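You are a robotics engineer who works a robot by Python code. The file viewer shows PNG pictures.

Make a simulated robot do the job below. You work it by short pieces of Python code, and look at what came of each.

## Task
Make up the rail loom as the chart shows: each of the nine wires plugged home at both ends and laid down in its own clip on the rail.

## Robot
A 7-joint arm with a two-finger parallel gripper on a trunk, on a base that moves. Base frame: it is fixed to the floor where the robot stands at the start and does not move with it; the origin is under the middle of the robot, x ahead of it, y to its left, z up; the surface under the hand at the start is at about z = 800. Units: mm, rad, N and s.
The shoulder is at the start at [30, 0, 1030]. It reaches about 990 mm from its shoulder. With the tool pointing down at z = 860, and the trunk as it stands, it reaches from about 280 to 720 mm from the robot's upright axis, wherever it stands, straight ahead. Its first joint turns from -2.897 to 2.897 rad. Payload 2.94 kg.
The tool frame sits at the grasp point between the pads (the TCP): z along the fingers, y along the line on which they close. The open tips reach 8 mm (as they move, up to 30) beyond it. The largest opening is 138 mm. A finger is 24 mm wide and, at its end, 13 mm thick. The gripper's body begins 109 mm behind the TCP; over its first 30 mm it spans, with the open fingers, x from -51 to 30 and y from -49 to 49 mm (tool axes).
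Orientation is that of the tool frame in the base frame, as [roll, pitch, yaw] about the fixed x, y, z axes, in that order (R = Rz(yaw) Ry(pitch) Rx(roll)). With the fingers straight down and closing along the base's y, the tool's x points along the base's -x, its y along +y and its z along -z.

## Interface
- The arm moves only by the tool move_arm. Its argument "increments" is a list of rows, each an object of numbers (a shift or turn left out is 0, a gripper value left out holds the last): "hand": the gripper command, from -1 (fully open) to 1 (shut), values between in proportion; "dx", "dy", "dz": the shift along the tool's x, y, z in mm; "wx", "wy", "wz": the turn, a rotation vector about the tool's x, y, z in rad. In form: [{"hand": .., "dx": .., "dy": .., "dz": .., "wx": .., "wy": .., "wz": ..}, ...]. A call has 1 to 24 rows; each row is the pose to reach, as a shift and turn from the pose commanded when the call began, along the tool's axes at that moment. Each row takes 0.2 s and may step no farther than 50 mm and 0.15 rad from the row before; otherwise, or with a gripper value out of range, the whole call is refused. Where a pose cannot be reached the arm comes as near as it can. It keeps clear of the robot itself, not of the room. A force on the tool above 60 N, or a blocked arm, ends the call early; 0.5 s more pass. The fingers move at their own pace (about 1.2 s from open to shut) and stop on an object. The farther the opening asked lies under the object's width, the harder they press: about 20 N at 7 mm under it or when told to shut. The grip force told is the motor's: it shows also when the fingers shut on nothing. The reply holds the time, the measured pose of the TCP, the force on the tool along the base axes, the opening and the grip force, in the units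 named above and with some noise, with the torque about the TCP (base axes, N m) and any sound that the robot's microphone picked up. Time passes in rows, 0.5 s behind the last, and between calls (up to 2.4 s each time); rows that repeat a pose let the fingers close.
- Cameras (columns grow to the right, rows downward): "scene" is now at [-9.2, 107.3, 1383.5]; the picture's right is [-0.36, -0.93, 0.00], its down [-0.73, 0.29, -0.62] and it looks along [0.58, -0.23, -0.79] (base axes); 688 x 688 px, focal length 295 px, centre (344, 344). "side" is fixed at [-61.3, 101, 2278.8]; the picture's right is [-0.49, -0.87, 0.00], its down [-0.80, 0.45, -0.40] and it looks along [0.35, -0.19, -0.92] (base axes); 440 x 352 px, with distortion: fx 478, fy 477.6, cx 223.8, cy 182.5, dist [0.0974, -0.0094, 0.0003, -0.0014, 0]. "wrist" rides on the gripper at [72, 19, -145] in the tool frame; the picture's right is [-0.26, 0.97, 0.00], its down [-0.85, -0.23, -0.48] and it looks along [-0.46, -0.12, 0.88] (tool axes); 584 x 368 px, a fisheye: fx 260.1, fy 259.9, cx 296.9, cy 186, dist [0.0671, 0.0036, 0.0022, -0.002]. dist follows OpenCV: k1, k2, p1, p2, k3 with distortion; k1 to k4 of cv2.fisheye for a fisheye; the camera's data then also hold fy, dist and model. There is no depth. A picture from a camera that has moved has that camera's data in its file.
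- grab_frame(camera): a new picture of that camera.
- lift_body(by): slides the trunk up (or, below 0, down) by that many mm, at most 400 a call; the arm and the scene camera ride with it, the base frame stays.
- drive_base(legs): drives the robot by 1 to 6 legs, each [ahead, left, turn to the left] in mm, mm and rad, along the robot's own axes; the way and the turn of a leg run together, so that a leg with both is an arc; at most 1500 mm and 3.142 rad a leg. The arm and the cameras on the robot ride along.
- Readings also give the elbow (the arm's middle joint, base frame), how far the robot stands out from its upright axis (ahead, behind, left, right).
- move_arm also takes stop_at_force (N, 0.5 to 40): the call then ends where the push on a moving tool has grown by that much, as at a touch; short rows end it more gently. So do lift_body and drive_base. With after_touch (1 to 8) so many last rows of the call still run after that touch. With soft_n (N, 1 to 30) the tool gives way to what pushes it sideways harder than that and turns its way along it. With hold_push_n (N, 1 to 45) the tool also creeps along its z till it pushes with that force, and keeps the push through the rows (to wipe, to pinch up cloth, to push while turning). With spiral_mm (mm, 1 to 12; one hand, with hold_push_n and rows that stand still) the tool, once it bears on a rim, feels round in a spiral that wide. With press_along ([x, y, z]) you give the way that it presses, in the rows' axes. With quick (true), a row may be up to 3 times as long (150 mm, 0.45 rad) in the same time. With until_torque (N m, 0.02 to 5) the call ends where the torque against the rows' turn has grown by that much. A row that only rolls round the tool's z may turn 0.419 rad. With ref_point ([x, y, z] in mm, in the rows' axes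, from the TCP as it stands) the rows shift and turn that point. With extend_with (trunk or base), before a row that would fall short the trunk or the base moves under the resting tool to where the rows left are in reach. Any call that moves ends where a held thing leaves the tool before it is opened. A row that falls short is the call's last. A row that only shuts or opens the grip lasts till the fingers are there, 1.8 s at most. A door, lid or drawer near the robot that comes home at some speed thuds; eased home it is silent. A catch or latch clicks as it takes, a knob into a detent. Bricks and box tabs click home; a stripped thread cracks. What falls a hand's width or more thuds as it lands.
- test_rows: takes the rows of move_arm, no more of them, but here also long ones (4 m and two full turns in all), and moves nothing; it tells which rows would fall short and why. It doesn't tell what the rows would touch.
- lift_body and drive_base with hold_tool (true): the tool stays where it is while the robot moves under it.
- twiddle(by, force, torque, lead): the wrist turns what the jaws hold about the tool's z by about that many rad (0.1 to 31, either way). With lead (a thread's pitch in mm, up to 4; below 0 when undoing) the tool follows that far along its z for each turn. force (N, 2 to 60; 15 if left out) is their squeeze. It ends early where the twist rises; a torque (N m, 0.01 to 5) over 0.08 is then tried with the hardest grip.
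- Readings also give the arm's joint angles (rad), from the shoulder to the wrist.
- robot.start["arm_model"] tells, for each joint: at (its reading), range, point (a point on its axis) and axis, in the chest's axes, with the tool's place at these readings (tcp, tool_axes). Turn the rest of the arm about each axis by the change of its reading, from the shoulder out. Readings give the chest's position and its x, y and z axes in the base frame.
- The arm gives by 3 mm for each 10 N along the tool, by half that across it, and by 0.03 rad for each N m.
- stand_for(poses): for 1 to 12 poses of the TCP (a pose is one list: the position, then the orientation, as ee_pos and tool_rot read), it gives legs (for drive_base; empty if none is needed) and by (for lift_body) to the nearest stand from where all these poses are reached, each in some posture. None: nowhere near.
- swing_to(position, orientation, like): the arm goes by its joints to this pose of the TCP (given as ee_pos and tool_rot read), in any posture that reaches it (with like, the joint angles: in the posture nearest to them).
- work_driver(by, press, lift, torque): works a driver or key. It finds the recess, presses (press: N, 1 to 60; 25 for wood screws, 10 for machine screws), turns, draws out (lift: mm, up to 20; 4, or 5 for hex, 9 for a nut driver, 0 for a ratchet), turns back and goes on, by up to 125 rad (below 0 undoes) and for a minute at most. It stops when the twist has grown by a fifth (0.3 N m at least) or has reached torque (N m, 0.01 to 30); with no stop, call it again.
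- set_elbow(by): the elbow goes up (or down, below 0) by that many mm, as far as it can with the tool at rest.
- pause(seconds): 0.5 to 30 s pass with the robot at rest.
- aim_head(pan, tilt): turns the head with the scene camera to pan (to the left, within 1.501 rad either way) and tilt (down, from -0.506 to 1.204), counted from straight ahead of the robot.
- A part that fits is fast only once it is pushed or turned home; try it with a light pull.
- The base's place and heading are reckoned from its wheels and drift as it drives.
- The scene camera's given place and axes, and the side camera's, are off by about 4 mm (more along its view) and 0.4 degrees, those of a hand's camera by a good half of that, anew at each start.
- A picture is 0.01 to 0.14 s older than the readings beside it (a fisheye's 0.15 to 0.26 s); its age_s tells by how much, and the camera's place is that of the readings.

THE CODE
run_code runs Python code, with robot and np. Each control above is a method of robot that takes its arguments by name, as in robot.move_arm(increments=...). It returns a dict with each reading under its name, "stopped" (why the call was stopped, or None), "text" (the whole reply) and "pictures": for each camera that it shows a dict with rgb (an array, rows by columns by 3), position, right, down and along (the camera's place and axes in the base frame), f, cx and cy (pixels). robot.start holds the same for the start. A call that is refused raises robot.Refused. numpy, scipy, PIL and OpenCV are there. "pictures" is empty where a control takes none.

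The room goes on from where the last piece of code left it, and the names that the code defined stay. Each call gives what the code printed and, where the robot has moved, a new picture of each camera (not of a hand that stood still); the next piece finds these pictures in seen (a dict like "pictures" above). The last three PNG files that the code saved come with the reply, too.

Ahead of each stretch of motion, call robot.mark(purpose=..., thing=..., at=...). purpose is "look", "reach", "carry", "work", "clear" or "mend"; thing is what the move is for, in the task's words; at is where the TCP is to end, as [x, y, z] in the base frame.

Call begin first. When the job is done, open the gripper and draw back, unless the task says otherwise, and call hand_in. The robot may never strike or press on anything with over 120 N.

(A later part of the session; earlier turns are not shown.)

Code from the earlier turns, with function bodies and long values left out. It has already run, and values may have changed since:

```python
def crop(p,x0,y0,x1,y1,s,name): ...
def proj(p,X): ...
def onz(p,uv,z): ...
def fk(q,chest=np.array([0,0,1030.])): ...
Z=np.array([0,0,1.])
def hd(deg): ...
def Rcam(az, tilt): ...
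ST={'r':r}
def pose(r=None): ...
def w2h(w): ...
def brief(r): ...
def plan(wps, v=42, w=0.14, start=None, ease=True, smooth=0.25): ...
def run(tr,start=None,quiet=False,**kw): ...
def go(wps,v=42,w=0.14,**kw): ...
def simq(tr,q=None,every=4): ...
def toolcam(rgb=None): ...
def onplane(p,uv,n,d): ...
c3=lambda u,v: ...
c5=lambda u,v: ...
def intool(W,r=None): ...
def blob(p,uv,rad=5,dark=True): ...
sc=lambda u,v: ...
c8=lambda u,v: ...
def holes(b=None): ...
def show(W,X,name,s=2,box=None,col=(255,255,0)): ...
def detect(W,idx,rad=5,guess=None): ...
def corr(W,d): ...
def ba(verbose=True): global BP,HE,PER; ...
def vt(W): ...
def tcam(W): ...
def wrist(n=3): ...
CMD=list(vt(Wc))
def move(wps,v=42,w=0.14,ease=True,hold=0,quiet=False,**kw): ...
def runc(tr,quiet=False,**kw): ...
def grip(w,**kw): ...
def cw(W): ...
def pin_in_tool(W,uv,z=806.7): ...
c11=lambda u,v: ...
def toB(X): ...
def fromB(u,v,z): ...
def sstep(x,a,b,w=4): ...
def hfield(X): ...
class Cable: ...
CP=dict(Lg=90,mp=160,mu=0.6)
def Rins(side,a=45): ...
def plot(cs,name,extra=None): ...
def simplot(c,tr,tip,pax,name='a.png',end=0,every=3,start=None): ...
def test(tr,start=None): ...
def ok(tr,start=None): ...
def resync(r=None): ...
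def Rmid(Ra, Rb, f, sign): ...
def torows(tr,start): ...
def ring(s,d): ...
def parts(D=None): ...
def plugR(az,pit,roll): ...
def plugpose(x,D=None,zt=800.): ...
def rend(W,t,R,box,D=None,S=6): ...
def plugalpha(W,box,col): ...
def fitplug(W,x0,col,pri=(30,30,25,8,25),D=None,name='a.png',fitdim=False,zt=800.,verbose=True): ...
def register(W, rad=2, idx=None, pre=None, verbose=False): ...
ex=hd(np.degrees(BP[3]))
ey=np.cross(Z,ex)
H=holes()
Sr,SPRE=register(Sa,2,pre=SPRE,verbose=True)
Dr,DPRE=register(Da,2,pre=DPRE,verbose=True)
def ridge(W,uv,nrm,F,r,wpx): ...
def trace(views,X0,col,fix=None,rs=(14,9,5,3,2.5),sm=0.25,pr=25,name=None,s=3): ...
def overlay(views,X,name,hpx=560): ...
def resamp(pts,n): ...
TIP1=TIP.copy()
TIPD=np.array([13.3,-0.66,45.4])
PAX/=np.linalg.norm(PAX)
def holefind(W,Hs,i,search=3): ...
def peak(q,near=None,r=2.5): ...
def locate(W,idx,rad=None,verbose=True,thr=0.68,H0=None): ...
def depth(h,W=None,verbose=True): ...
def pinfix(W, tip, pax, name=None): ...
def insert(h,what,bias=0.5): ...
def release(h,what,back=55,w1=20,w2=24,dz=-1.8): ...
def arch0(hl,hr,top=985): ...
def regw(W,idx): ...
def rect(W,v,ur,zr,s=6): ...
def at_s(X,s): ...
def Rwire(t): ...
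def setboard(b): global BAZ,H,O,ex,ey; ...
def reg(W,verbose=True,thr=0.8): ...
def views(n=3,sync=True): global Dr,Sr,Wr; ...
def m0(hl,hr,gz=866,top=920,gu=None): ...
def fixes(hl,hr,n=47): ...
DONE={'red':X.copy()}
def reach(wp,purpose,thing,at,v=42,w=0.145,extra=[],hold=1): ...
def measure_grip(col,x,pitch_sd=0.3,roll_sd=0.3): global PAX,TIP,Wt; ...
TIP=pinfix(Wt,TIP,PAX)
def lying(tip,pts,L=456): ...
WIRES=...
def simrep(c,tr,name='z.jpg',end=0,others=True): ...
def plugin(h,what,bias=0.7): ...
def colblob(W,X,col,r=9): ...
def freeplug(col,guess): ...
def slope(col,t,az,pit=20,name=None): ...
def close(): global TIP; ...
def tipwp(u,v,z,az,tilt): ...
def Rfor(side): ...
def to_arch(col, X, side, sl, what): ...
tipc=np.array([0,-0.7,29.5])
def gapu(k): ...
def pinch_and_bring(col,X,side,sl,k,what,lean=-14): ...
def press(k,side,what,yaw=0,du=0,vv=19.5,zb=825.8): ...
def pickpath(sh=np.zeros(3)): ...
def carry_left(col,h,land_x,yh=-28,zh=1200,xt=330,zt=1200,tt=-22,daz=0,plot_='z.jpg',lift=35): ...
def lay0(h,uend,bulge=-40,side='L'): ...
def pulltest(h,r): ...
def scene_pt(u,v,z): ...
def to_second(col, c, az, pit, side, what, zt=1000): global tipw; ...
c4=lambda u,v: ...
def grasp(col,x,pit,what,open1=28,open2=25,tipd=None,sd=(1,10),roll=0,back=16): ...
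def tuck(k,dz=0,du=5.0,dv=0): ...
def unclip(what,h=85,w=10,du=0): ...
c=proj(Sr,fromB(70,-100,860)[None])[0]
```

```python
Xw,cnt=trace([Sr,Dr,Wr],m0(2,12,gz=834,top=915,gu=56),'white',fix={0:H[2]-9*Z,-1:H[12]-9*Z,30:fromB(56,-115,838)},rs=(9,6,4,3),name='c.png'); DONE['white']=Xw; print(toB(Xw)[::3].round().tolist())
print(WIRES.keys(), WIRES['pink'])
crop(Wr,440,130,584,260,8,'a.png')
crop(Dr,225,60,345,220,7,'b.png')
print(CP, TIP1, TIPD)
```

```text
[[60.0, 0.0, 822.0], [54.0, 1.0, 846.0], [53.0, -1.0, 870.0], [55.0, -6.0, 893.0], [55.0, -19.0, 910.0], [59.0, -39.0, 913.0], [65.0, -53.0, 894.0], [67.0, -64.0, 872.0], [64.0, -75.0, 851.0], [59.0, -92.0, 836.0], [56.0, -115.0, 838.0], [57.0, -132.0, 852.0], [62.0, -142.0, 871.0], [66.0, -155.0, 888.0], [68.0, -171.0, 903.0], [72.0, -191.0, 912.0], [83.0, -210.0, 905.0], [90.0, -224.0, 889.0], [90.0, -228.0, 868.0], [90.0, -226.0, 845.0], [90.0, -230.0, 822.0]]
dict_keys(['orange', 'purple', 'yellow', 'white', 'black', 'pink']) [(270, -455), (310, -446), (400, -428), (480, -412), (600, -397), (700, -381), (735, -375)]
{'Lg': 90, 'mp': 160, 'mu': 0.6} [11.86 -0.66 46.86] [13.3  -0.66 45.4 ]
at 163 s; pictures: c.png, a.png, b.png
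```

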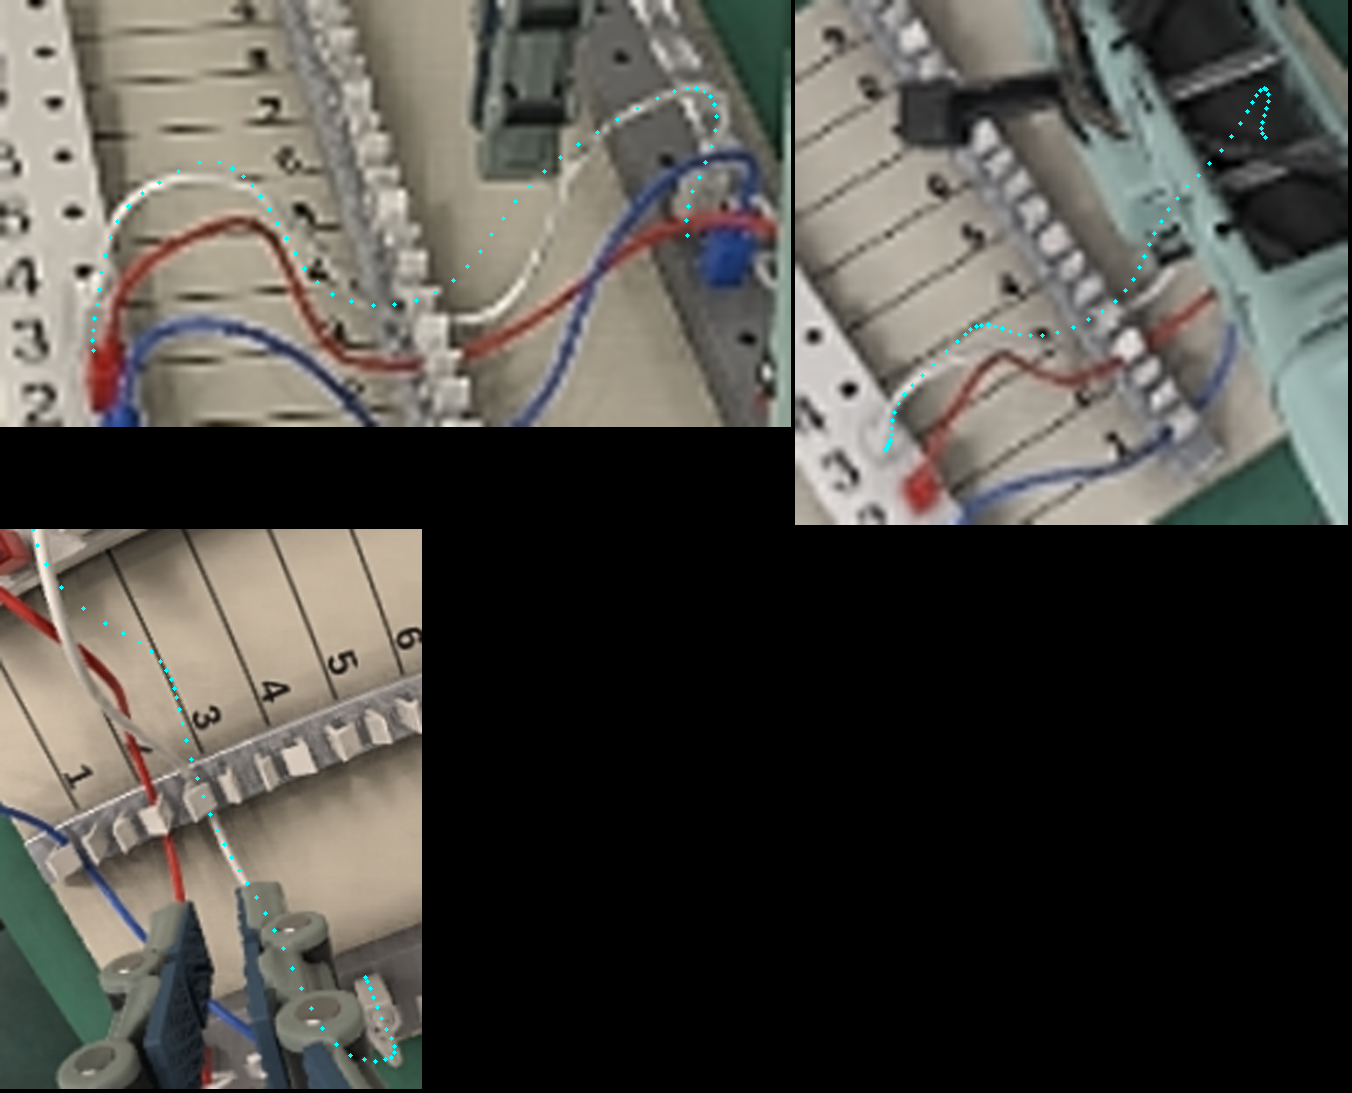

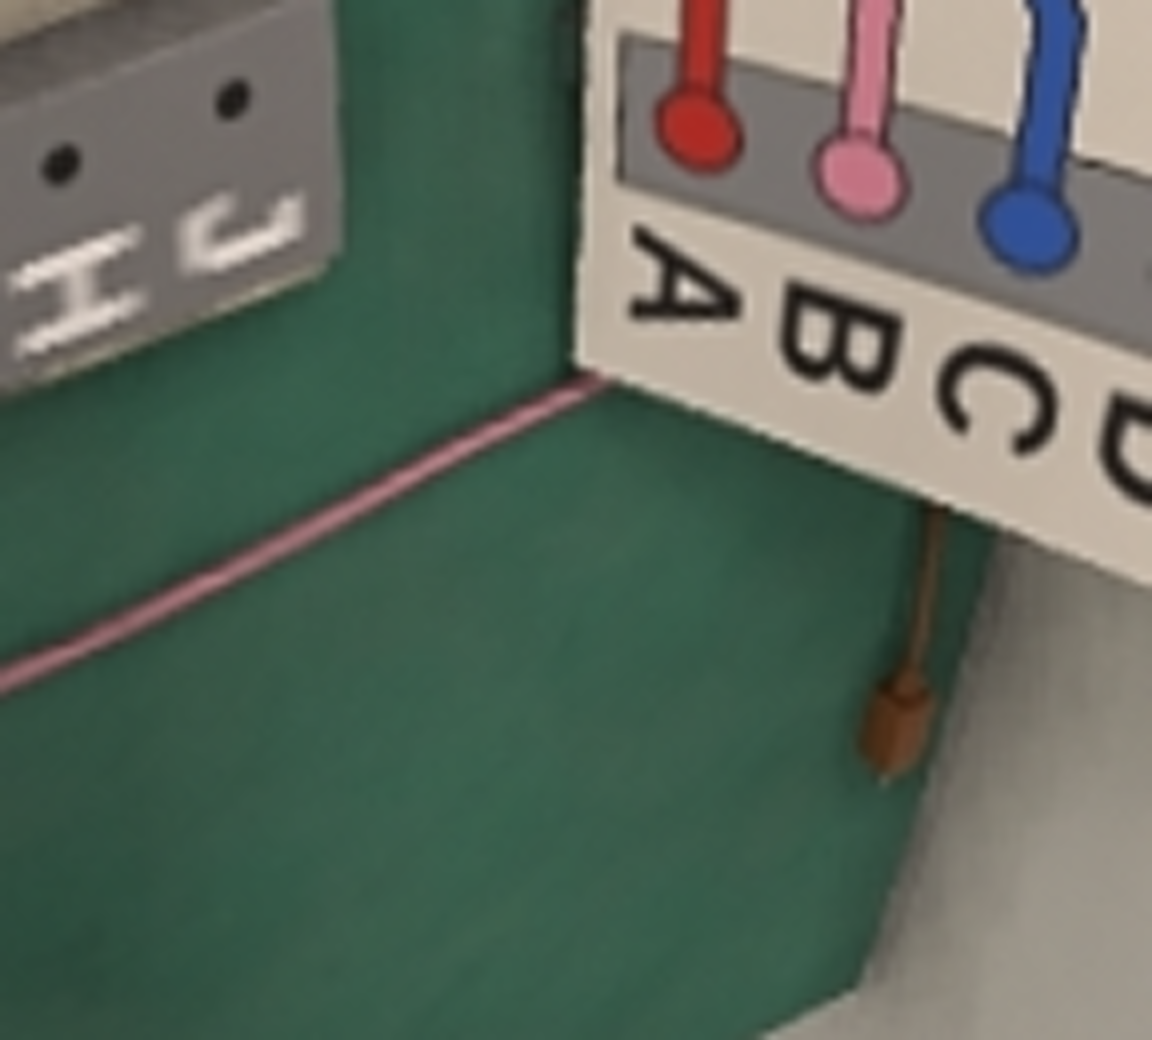

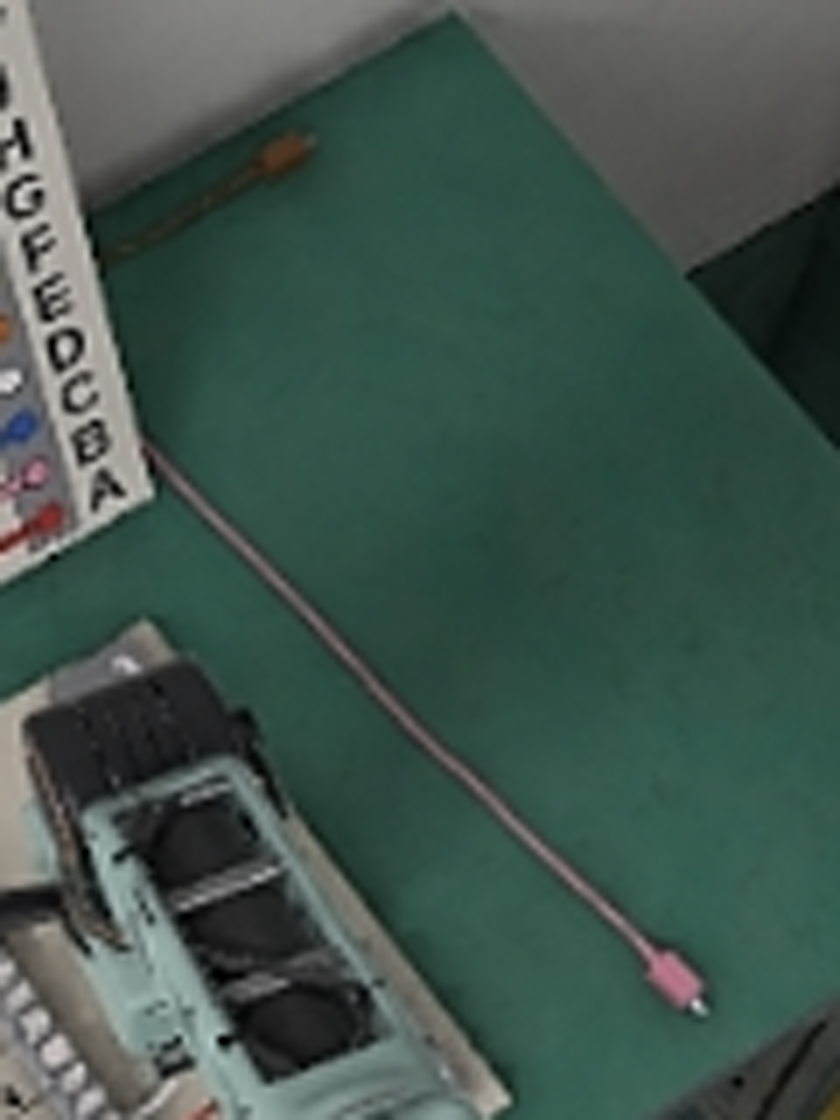

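```python
def to_first(col,tip,az,what,sg=1,zt=990,mid=None):
    Rg=Rcam(az,45); pg=np.r_[tip[:2],806.5]-Rg@TIP1; Rp=Rcam(az,40); pre=pg+38*Z; p0=CMD[0]; Ra=CMD[1]
    f=lambda q,z:np.r_[(p0+(pre-p0)*q)[:2],z]
    wp=[(f(0.08,zt-8),Rmid(Ra,Rp,0.18,sg),20),(f(0.55,zt),Rmid(Ra,Rp,0.6,sg),30),(f(0.95,pre[2]+40),Rmid(Ra,Rp,0.92,sg),34),(pre,Rp,34)]
    r=reach(wp,'reach',what,pg,extra=[(pg,Rg,30)])
    if r:
        views(); crop(Wr,200,70,400,290,4,'a.png'); return fitplug(Wr,np.r_[tip[:2],az,0,0],col,pri=(30,30,25,0.3,0.3),name='b.png')
print(onz(Dr,np.array([225+700/7,60+1010/7]),806), onz(Dr,np.array([225+655/7,60+957/7]),806))
out=to_first('pink',np.array([270.,-455]),193,'pink wire, near plug'); print(out[2])
```

```text
[ 267.65 -456.97  806.  ] [ 300.09 -453.59  806.  ]
NOT RUN would fall short: row 10, 11, 12, 13, 14, 15, 16, 17 (row 10: joint 6, 7 at its end (1 is at the shoulder); short by 5.0 mm and 0.087 rad; another posture of the arm reaches the last pose; with extend_with the robot looks for a place from which the rows are in reach)
Traceback (most recent call last):
  File "code98", line 9, in <module>
    out=to_first('pink',np.array([270.,-455]),193,'pink wire, near plug'); print(out[2])
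                                                                                 ~~~^^^
TypeError: 'NoneType' object is not subscriptable
at 163 s; pictures: scene, wrist, side
```

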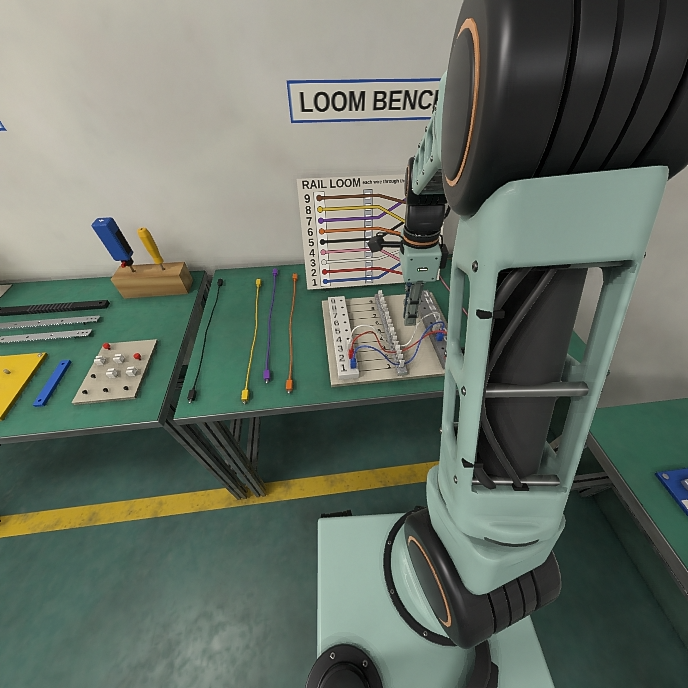

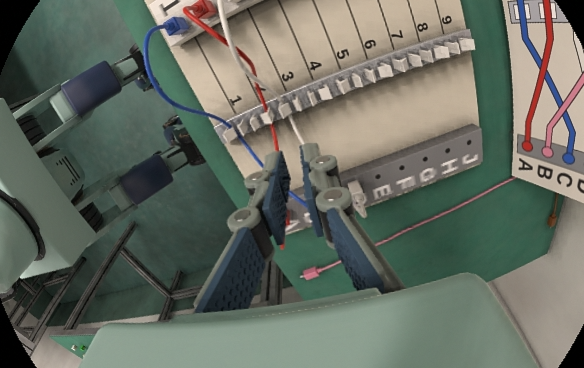

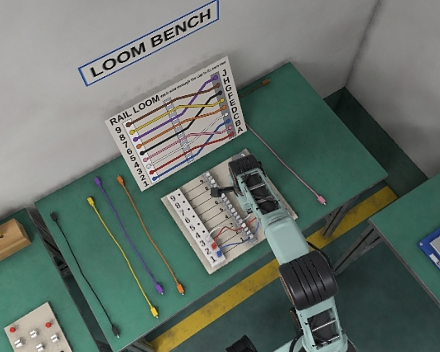

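```python
out=to_first('pink',np.array([269.,-456]),190,'pink wire, near plug',sg=-1); print(out[2])
```

```text
t 166.9 p [ 307.7 -448.4  867. ] z [-0.64 -0.11 -0.76] x [-0.75 -0.13  0.64] F [-0.2, 0.6, 0.1] T [-0.01, -0.05, 0.0] w 33.2 ff 0.1 q [ 0.34  0.97 -0.17  1.09 -0.26  1.67 -0.6 ] stop None
   >> joints allow a turn about the tool's z of: [4.189, -2.618]
   vt [ 309.06 -447.87  867.2 ] err [-0.71  0.26 -2.05] rot err mrad [ 2.  6. -3.]
reg: too few holes
plug tip [ 266.88 -458.85  806.26] az,pitch,roll [188.65   0.03  -0.15] dims [] cost 0.28
[ 266.88 -458.85  188.65    0.03   -0.15]
at 167 s; pictures: scene, wrist, side, a.png, b.png
```

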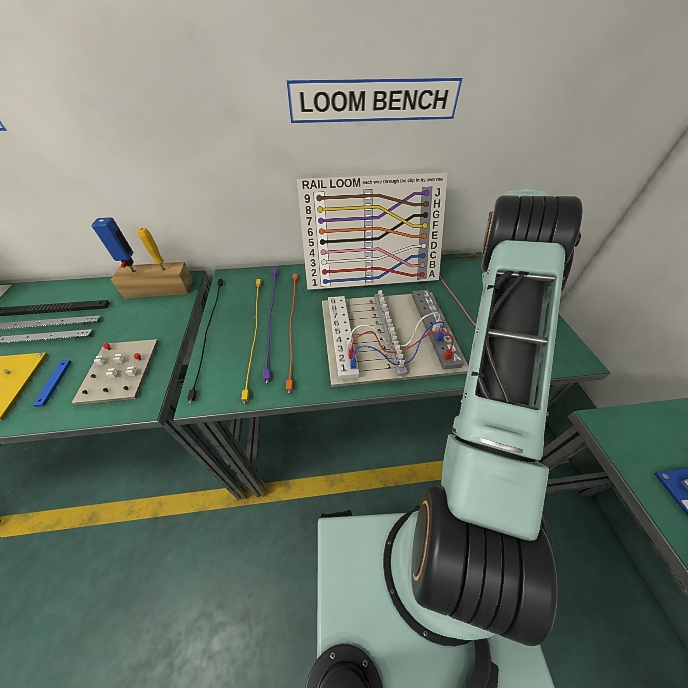

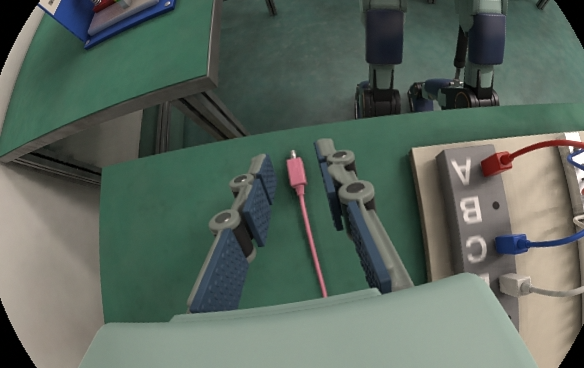

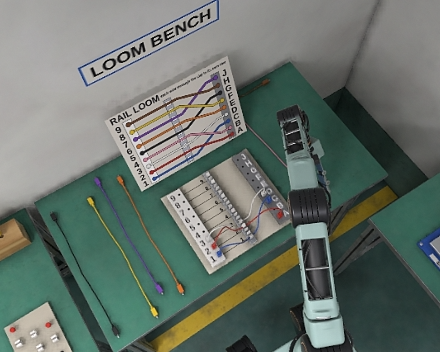

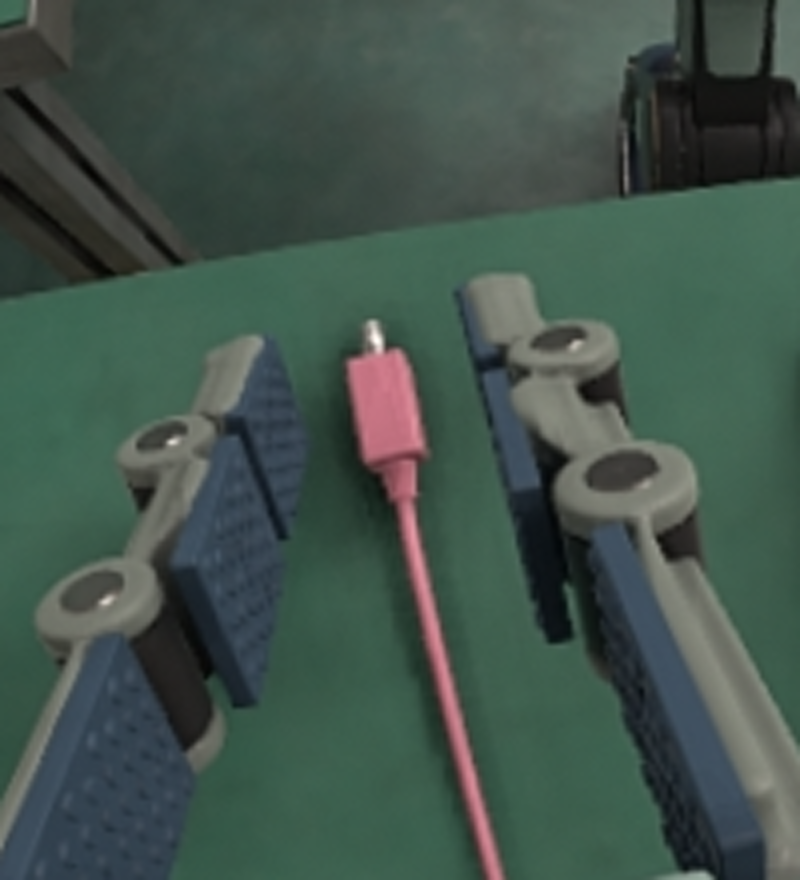

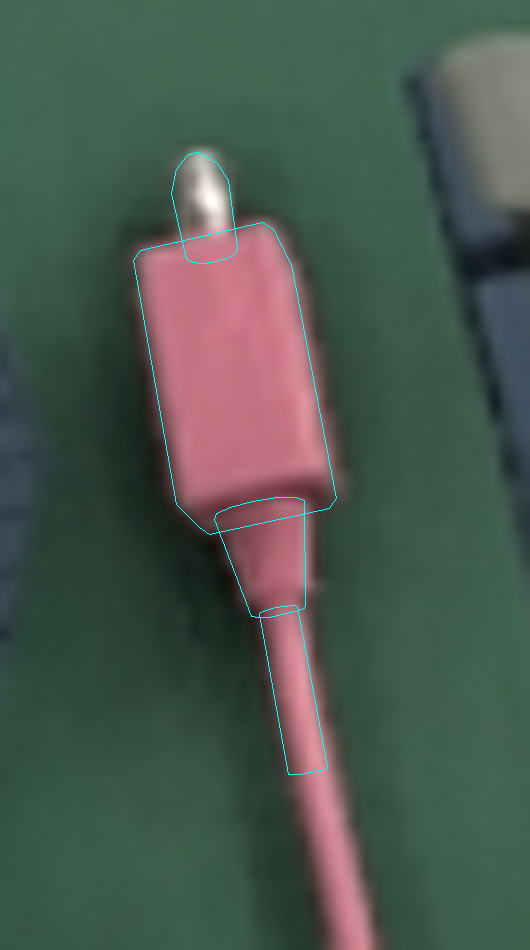

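```python
X0=resamp([H[2]-9*Z,H[2]+12*Z,H[2]+33*Z,fromB(56,-8,895),fromB(48,-35,908),fromB(44,-65,880),fromB(50,-92,848),fromB(56,-115,836),fromB(60,-140,842),fromB(70,-168,880),fromB(80,-195,908),fromB(88,-222,898),H[12]+33*Z,H[12]+12*Z,H[12]-9*Z],61)
Xw,cnt=trace([Sr,Dr],X0,'white',fix={0:H[2]-9*Z,-1:H[12]-9*Z},rs=(7,5,4,3),name='c.png'); DONE['white']=Xw; print(toB(Xw)[::3].round().tolist())
x=grasp('pink',out[2],0,'pink wire, near plug',tipd=TIP1,sd=(0.3,0.3))
```

```text
[[60.0, 0.0, 822.0], [54.0, 1.0, 844.0], [54.0, -1.0, 867.0], [56.0, -5.0, 891.0], [55.0, -19.0, 908.0], [50.0, -40.0, 911.0], [45.0, -57.0, 897.0], [44.0, -71.0, 879.0], [45.0, -86.0, 863.0], [48.0, -102.0, 851.0], [50.0, -122.0, 844.0], [51.0, -142.0, 847.0], [57.0, -155.0, 859.0], [66.0, -163.0, 876.0], [74.0, -174.0, 892.0], [80.0, -192.0, 904.0], [86.0, -214.0, 902.0], [91.0, -227.0, 887.0], [92.0, -228.0, 866.0], [92.0, -227.0, 844.0], [90.0, -230.0, 822.0]]
plug tip [ 266.88 -458.84  806.27] az,pitch,roll [188.63   0.03  -0.27] dims [] cost 0.28
apex [[-14.0, -409.0, 802.0], [-15.0, -396.0, 802.0], [-16.0, -374.0, 802.0], [-17.0, -361.0, 802.0]]
t 168.4 p [ 307.5 -454.9  831. ] z [-0.7  -0.1  -0.71] x [-0.7  -0.1   0.71] F [-0.4, 0.5, 0.2] T [0.02, 0.04, 0.02] w 24.7 ff 0.0 q [ 0.34  1.11 -0.18  0.98 -0.27  1.72 -0.57] stop None
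   >> joints allow a turn about the tool's z of: [4.014, -2.618]
   vt [ 308.09 -456.21  831.08] err [ 0.25 -4.26  0.05] rot err mrad [-2. -3. -6.]
plug tip [ 268.43 -458.53  806.47] az,pitch,roll [188.96  -0.33  -0.37] dims [] cost 0.23
tip in tool [11.49  1.01 45.51] axis [ 0.71 -0.01  0.7 ] along 40.30381660378495 across -24.050033227942894
at 168 s; pictures: scene, wrist, side, c.png, b.png
```

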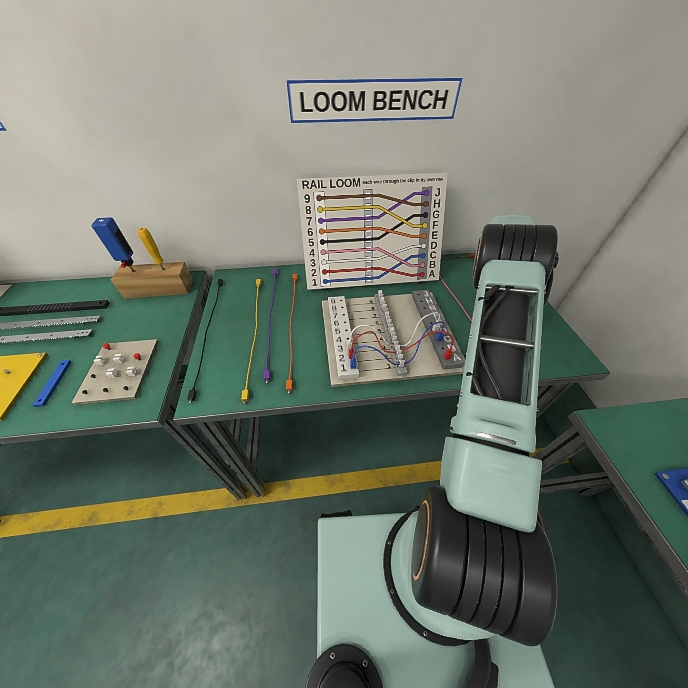

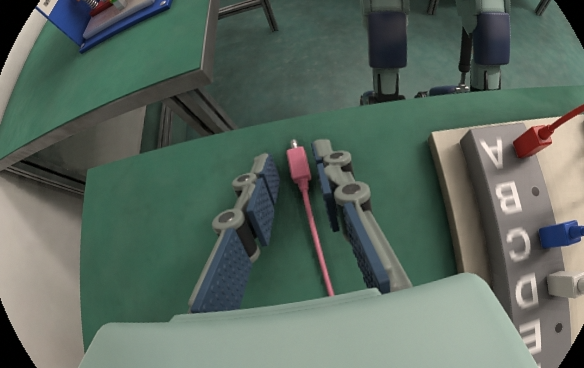

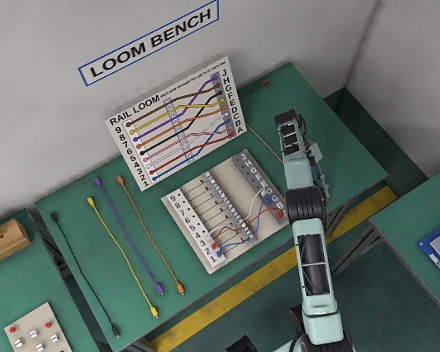

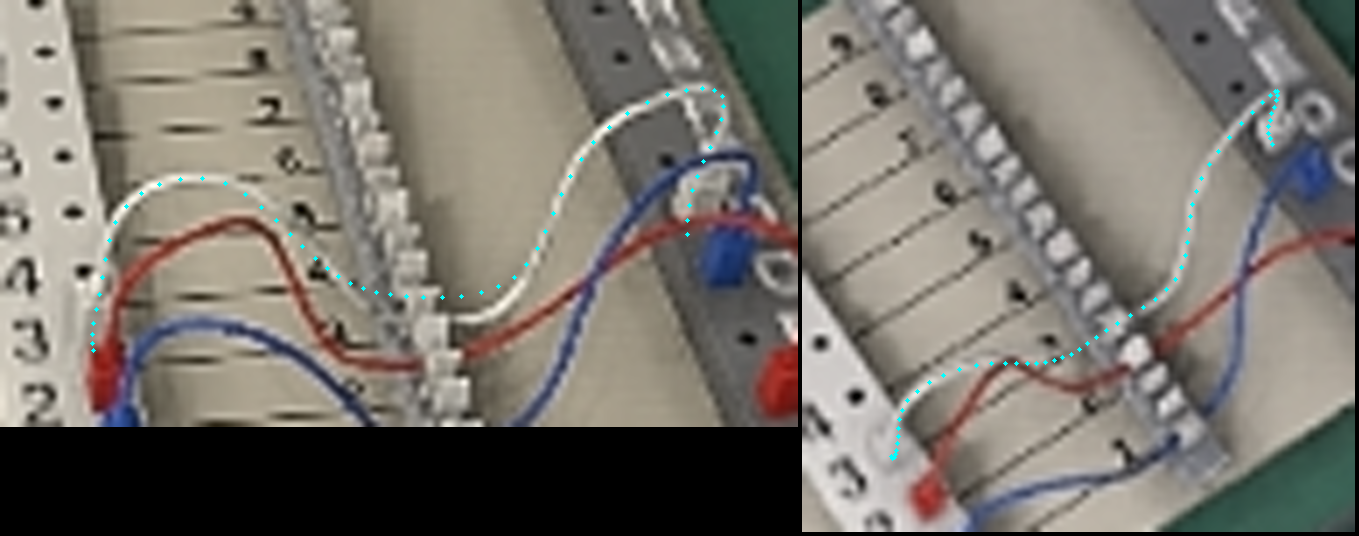

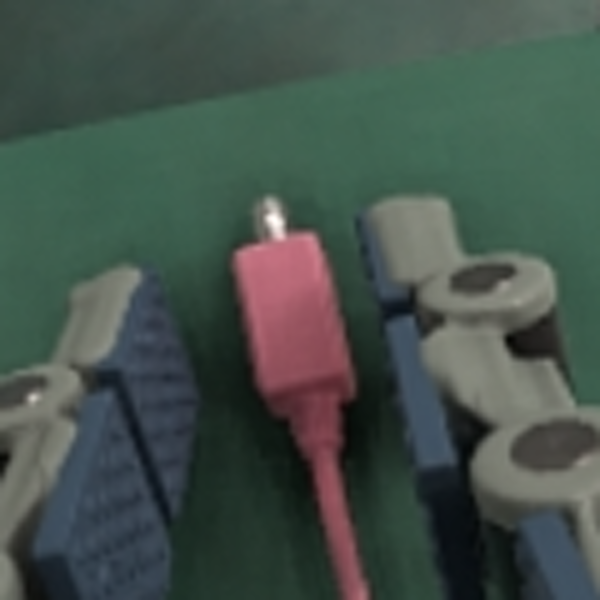

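```python
r=close(); print(TIP,PAX)
def carry_right(col,h,land_x,yh=-345,zh=1200,xt=335,zt=1205,tt=-22,daz=-9,plot_='z.jpg',lift=35,yl=None):
    Rf=Rins('L'); pin=H[h]-Rf@TIP; p0=CMD[0].copy(); az0=np.degrees(np.arctan2(CMD[1][1,0],CMD[1][0,0]))%360
    w=np.array(WIRES[col]); yl=np.interp(xt+100,w[:,0],w[:,1])-100*np.tan(np.radians(az0-180+daz)) if yl is None else yl
    wp=[(p0+[-18,-3,45],Rcam(az0,lift)),(np.array([p0[0]-12,(p0[1]+yl)/2-4,1050.]),Rcam(az0,-5)),(np.array([xt,yl,zt]),Rcam(az0+daz,tt)),(np.array([land_x,yh,zh]),Rcam(106,-28)),(np.array([pin[0]+(land_x-pin[0])*0.6,pin[1]-137,1090]),Rcam(98,-37)),(pin+np.array([4,-8,88]),Rf),(pin+np.array([0,0,15]),Rf)]
    tr=plan(wp,start=tuple(CMD),v=44,w=0.135); o=ok(tr+[(pin+[0,0,-15],Rf,0)]); print(o[1][:200],len(tr))
    c_=Cable(lying(CMD[0]+CMD[1]@TIP,WIRES[col][1:]),**CP); simrep(c_,tr,plot_); return tr,o[0],pin
WIRES.pop('white',None)
tr,good,pin=carry_right('pink',3,470,plot_='a.png'); print(pin)
```

```text
t 169.0 p [ 307.4 -454.8  831.1] z [-0.7  -0.1  -0.71] x [-0.7  -0.1   0.71] F [-0.1, -1.5, 0.3] T [0.03, 0.01, -0.02] w 13.4 ff 19.4 q [ 0.34  1.11 -0.18  0.98 -0.27  1.72 -0.57] stop None
   >> mean force: [0.07, 0.52, 0.34]
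   >> joints allow a turn about the tool's z of: [4.014, -2.618]
   vt [ 308.04 -456.16  831.28] err [ 0.2  -4.21  0.26] rot err mrad [-1. -2. -6.]
pin px shift along,across 1.25 -0.14 width px 6.4 -> [12.41 -0.65 45.79]
[12.41 -0.65 45.79] [0.71 0.   0.7 ]
every row is in reach 32
 tip track [(713, -378, 6), (697, -381, 7), (680, -383, 7), (655, -388, 5), (603, -396, 1), (491, -412, 3), (415, -422, 21), (447, -429, 21), (478, -441, 22), (498, -450, 23), (506, -449, 24), (498, -429, 10), (494, -420, 0), (494, -420, 1), (493, -418, 1), (489, -403, 2), (489, -404, 2)]
 free plug [ 484. -386.  809.] dir -72.0 u at L strip, rail, R strip 95.0 124.0 152.0
[372.77 -38.88 871.86]
at 169 s; pictures: scene, wrist, side, b.png, a.png
```

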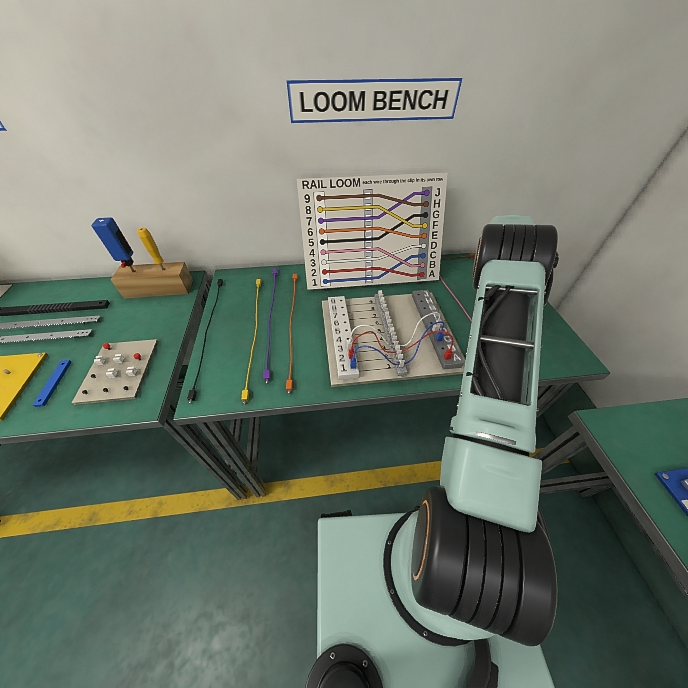

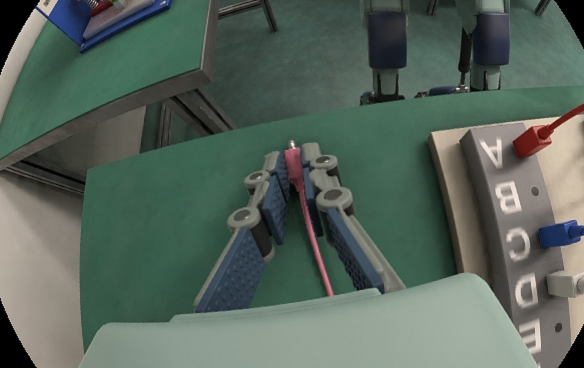

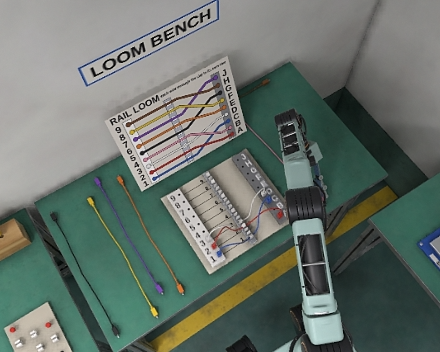

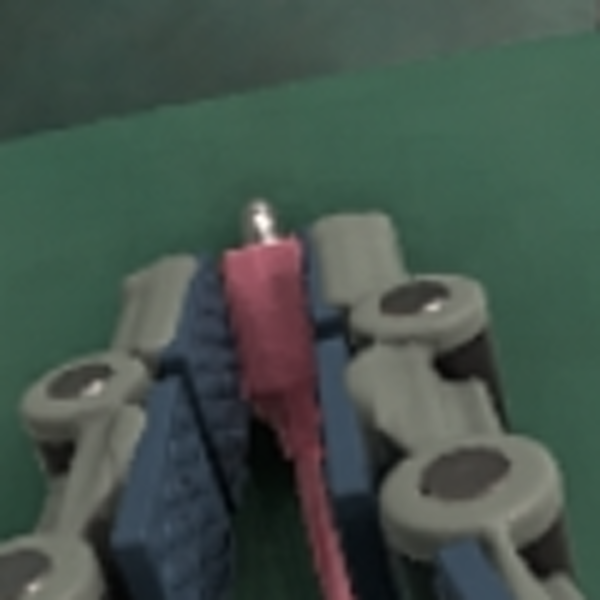

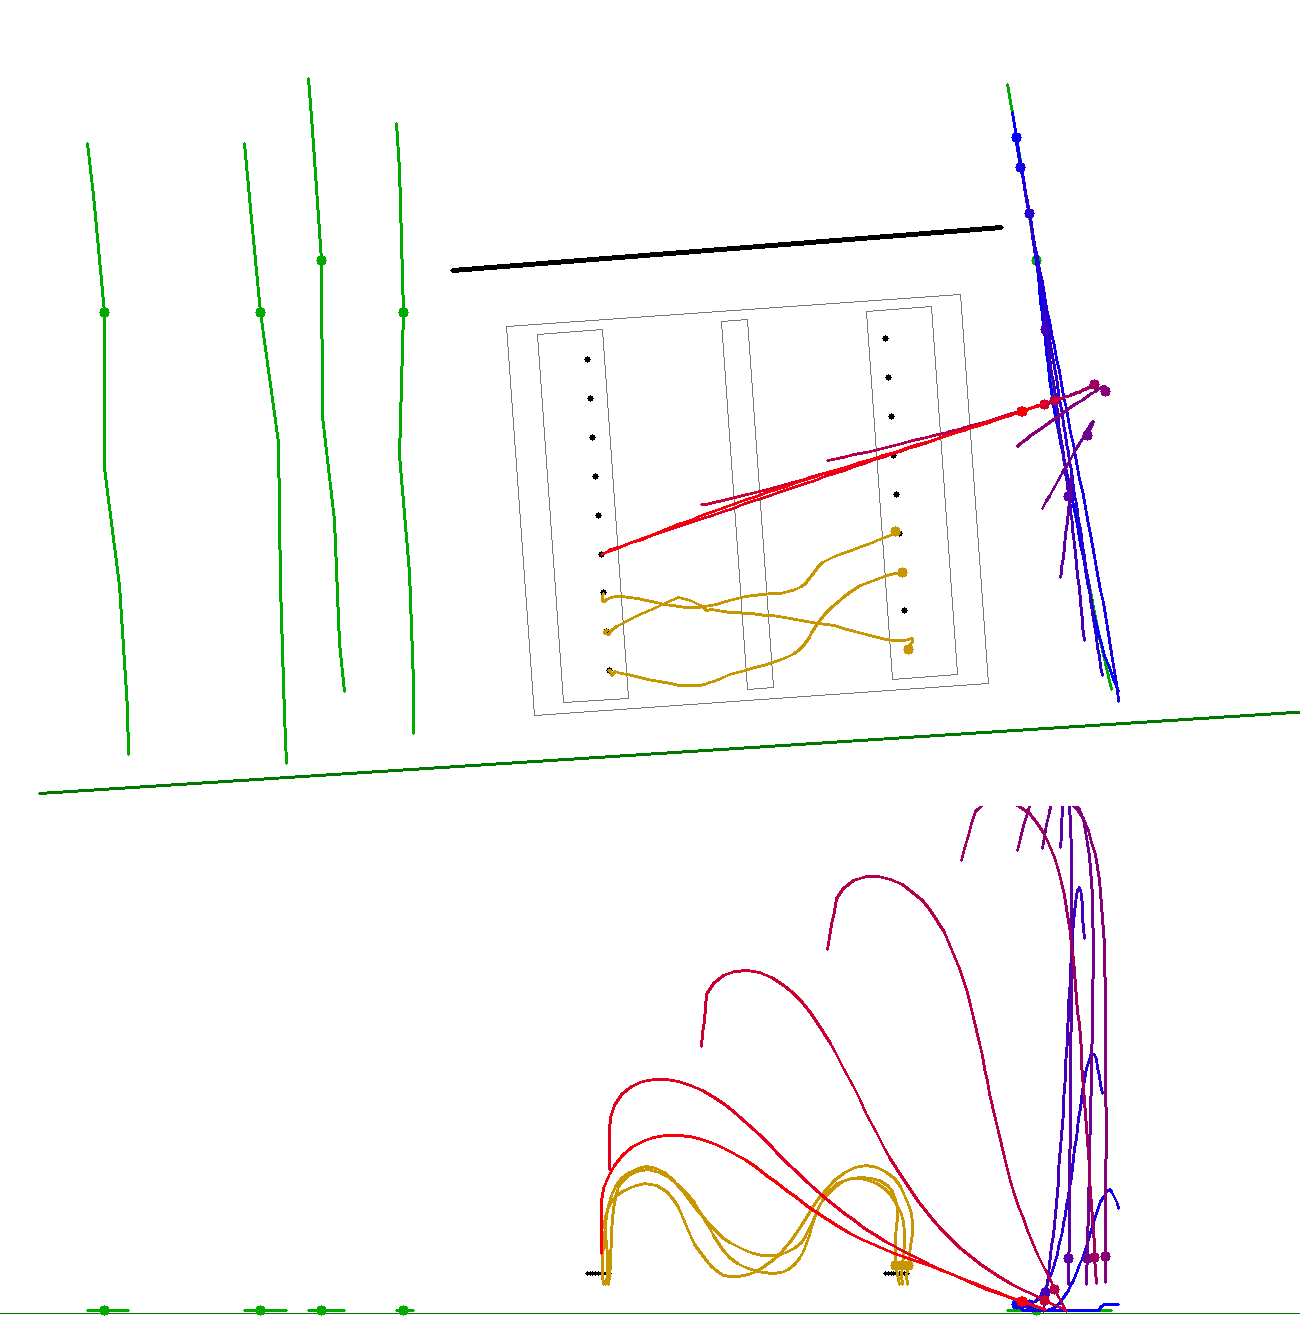

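```python
tr,good,pin=carry_right('pink',3,478,yh=-352,yl=-442,plot_='z.jpg')
if good:
    robot.mark(purpose='carry',thing='pink wire, first plug to socket 4',at=(pin+[0,0,15]).round().tolist())
    r=runc(tr+[tr[-1]]); views(); print(depth(3))
    p,R=vt(Wr); show(Wr,np.array([p+R@TIP,p+R@(TIP-9.4*PAX),p+R@(TIP-33.4*PAX)]),'a.png',7,(235,105,355,205))
    c=proj(Dr,fromB(130,-150,830)[None])[0]; crop(Dr,int(c[0])-75,int(c[1])-60,int(c[0])+75,int(c[1])+60,7,'b.png')
```

```text
every row is in reach 32
 tip track [(713, -378, 6), (697, -381, 7), (680, -383, 7), (653, -388, 5), (600, -398, 1), (485, -421, 4), (416, -440, 21), (450, -453, 21), (482, -465, 22), (503, -469, 24), (512, -461, 25), (504, -433, 9), (501, -423, 0), (501, -423, 1), (498, -416, 1), (494, -403, 2), (494, -403, 2)]
 free plug [ 489. -386.  809.] dir -71.0 u at L strip, rail, R strip 95.0 125.0 156.0
t 176.7 p [373.3 -35.8 886.2] z [ 0.05 -0.71 -0.71] x [-0.05  0.7  -0.71] F [0.5, 0.0, 0.1] T [0.0, -0.03, 0.0] w 13.4 ff 19.6 q [-0.72  0.74 -0.19  1.52 -0.56  1.34  2.32] stop None
   >> joints allow a turn about the tool's z of: [1.745, -5.585]
   vt [371.87 -34.85 885.7 ] err [-0.9   4.04 -1.15] rot err mrad [-2.  1. -4.]
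reg [3, 4, 5, 6, 7, 8, 15] [-0.39 -0.47 -0.43] [-1.64  4.44 -0.46] [0.1 0.1 0.2 0.  0.3 0.2 0.2]
board shift [-2.02 -1.22  0.33] rot mrad [ 0.24 -3.81 -5.37] res {3: 0.0, 4: 0.1, 5: 0.2, 6: 0.1, 7: 0.3, 8: 0.3}
[ -0.98  -4.77 -13.85]
at 177 s; pictures: scene, wrist, side, a.png, b.png
```

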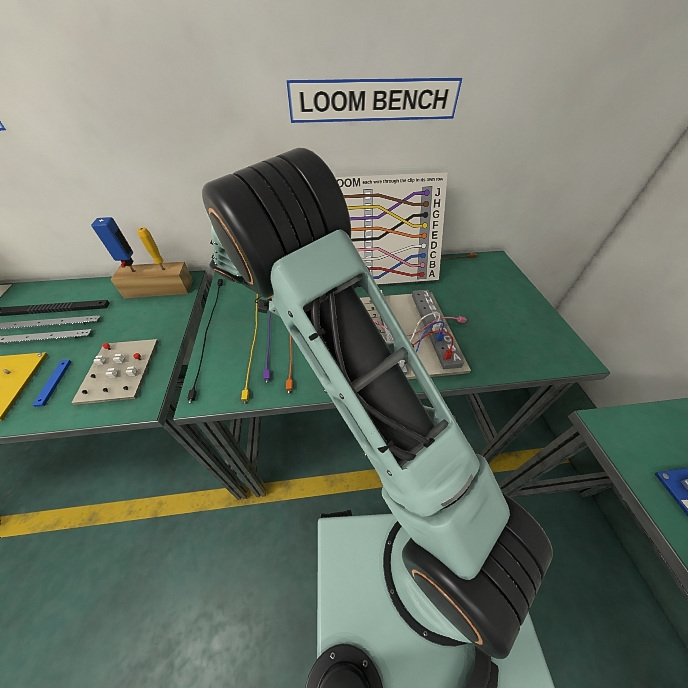

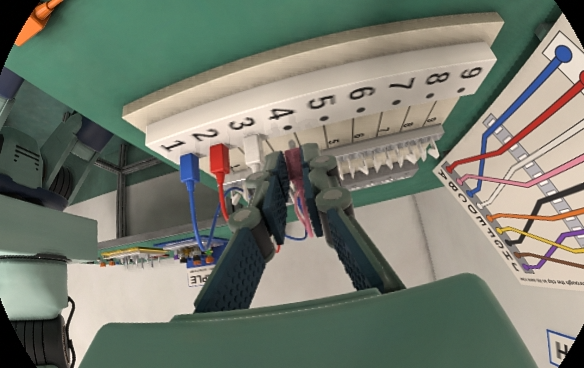

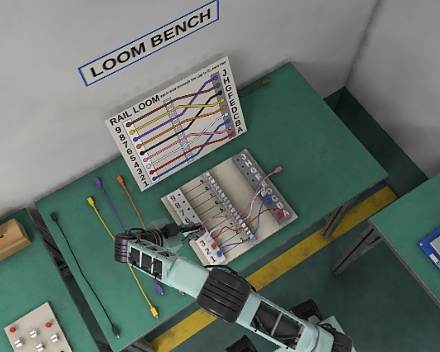

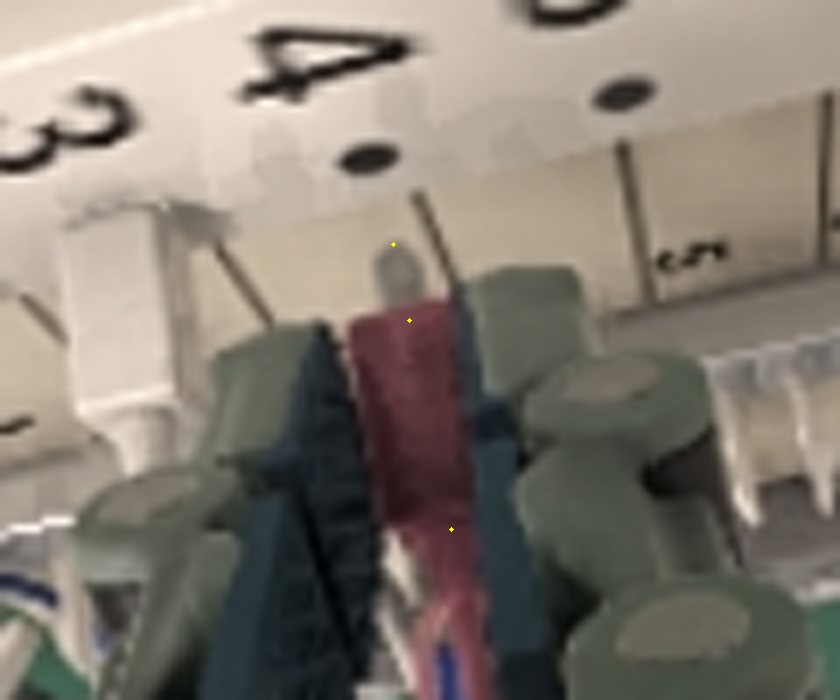

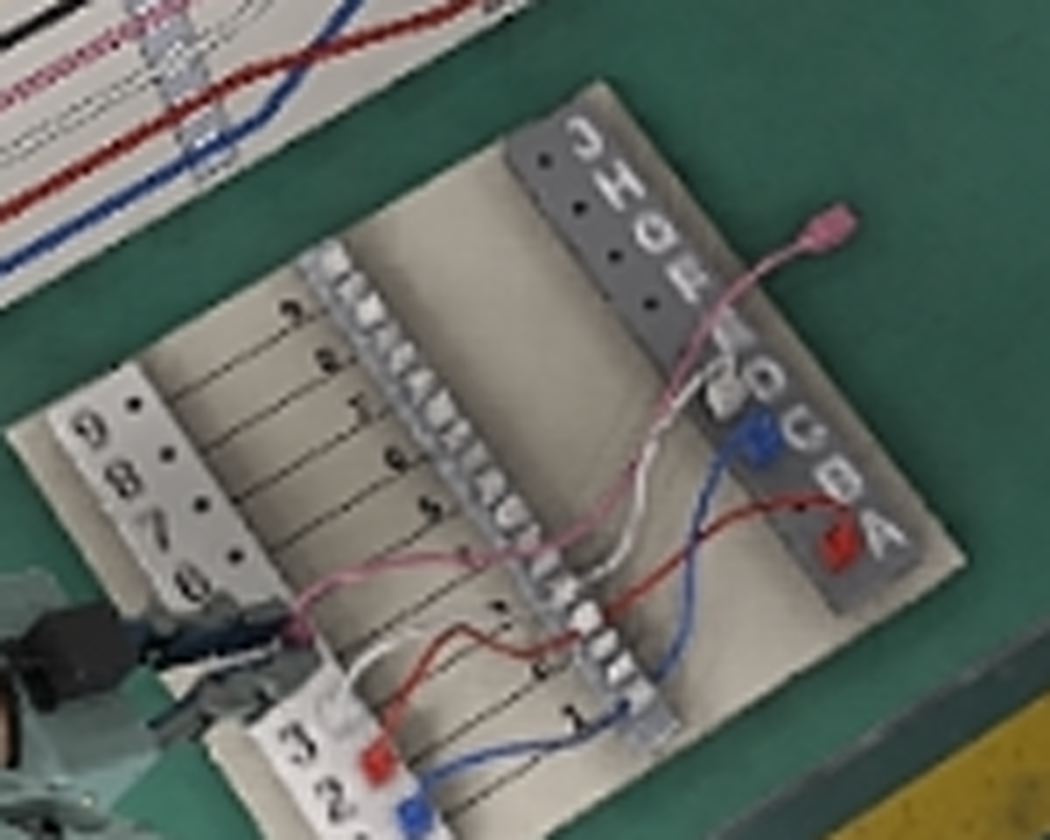

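```python
res=plugin(3,'pink wire, plug in socket 4',bias=0.3); print(res)
c=proj(Dr,fromB(130,-150,830)[None])[0]; crop(Dr,int(c[0])-75,int(c[1])-60,int(c[0])+75,int(c[1])+60,7,'c.png')
c=proj(Sr,fromB(110,-200,840)[None])[0]; crop(Sr,int(c[0])-70,int(c[1])-50,int(c[0])+70,int(c[1])+50,8,'b.png')
```

```text
board shift [-2.02 -1.22  0.33] rot mrad [ 0.24 -3.83 -5.36] res {3: 0.0, 4: 0.1, 5: 0.2, 6: 0.0, 7: 0.3, 8: 0.3}
d [ -1.    -4.47 -13.85]
t 179.3 p [372.4 -43.5 862.6] z [ 0.05 -0.72 -0.69] x [-0.04  0.69 -0.72] F [-0.9, 3.5, 16.1] T [-0.35, -0.01, 0.03] w 13.4 ff 19.7 q [-0.72  0.79 -0.2   1.54 -0.58  1.3   2.35] stop None
   >> joints allow a turn about the tool's z of: [1.745, -5.76]
   vt [372.14 -41.87 862.72] err [ 1.27 -2.55  7.36] rot err mrad [-19.  -4.  -0.]
snap False depth [-0.37  3.35  9.37]
CHECK
False
at 179 s; pictures: scene, wrist, side, a.png, c.png, b.png
```

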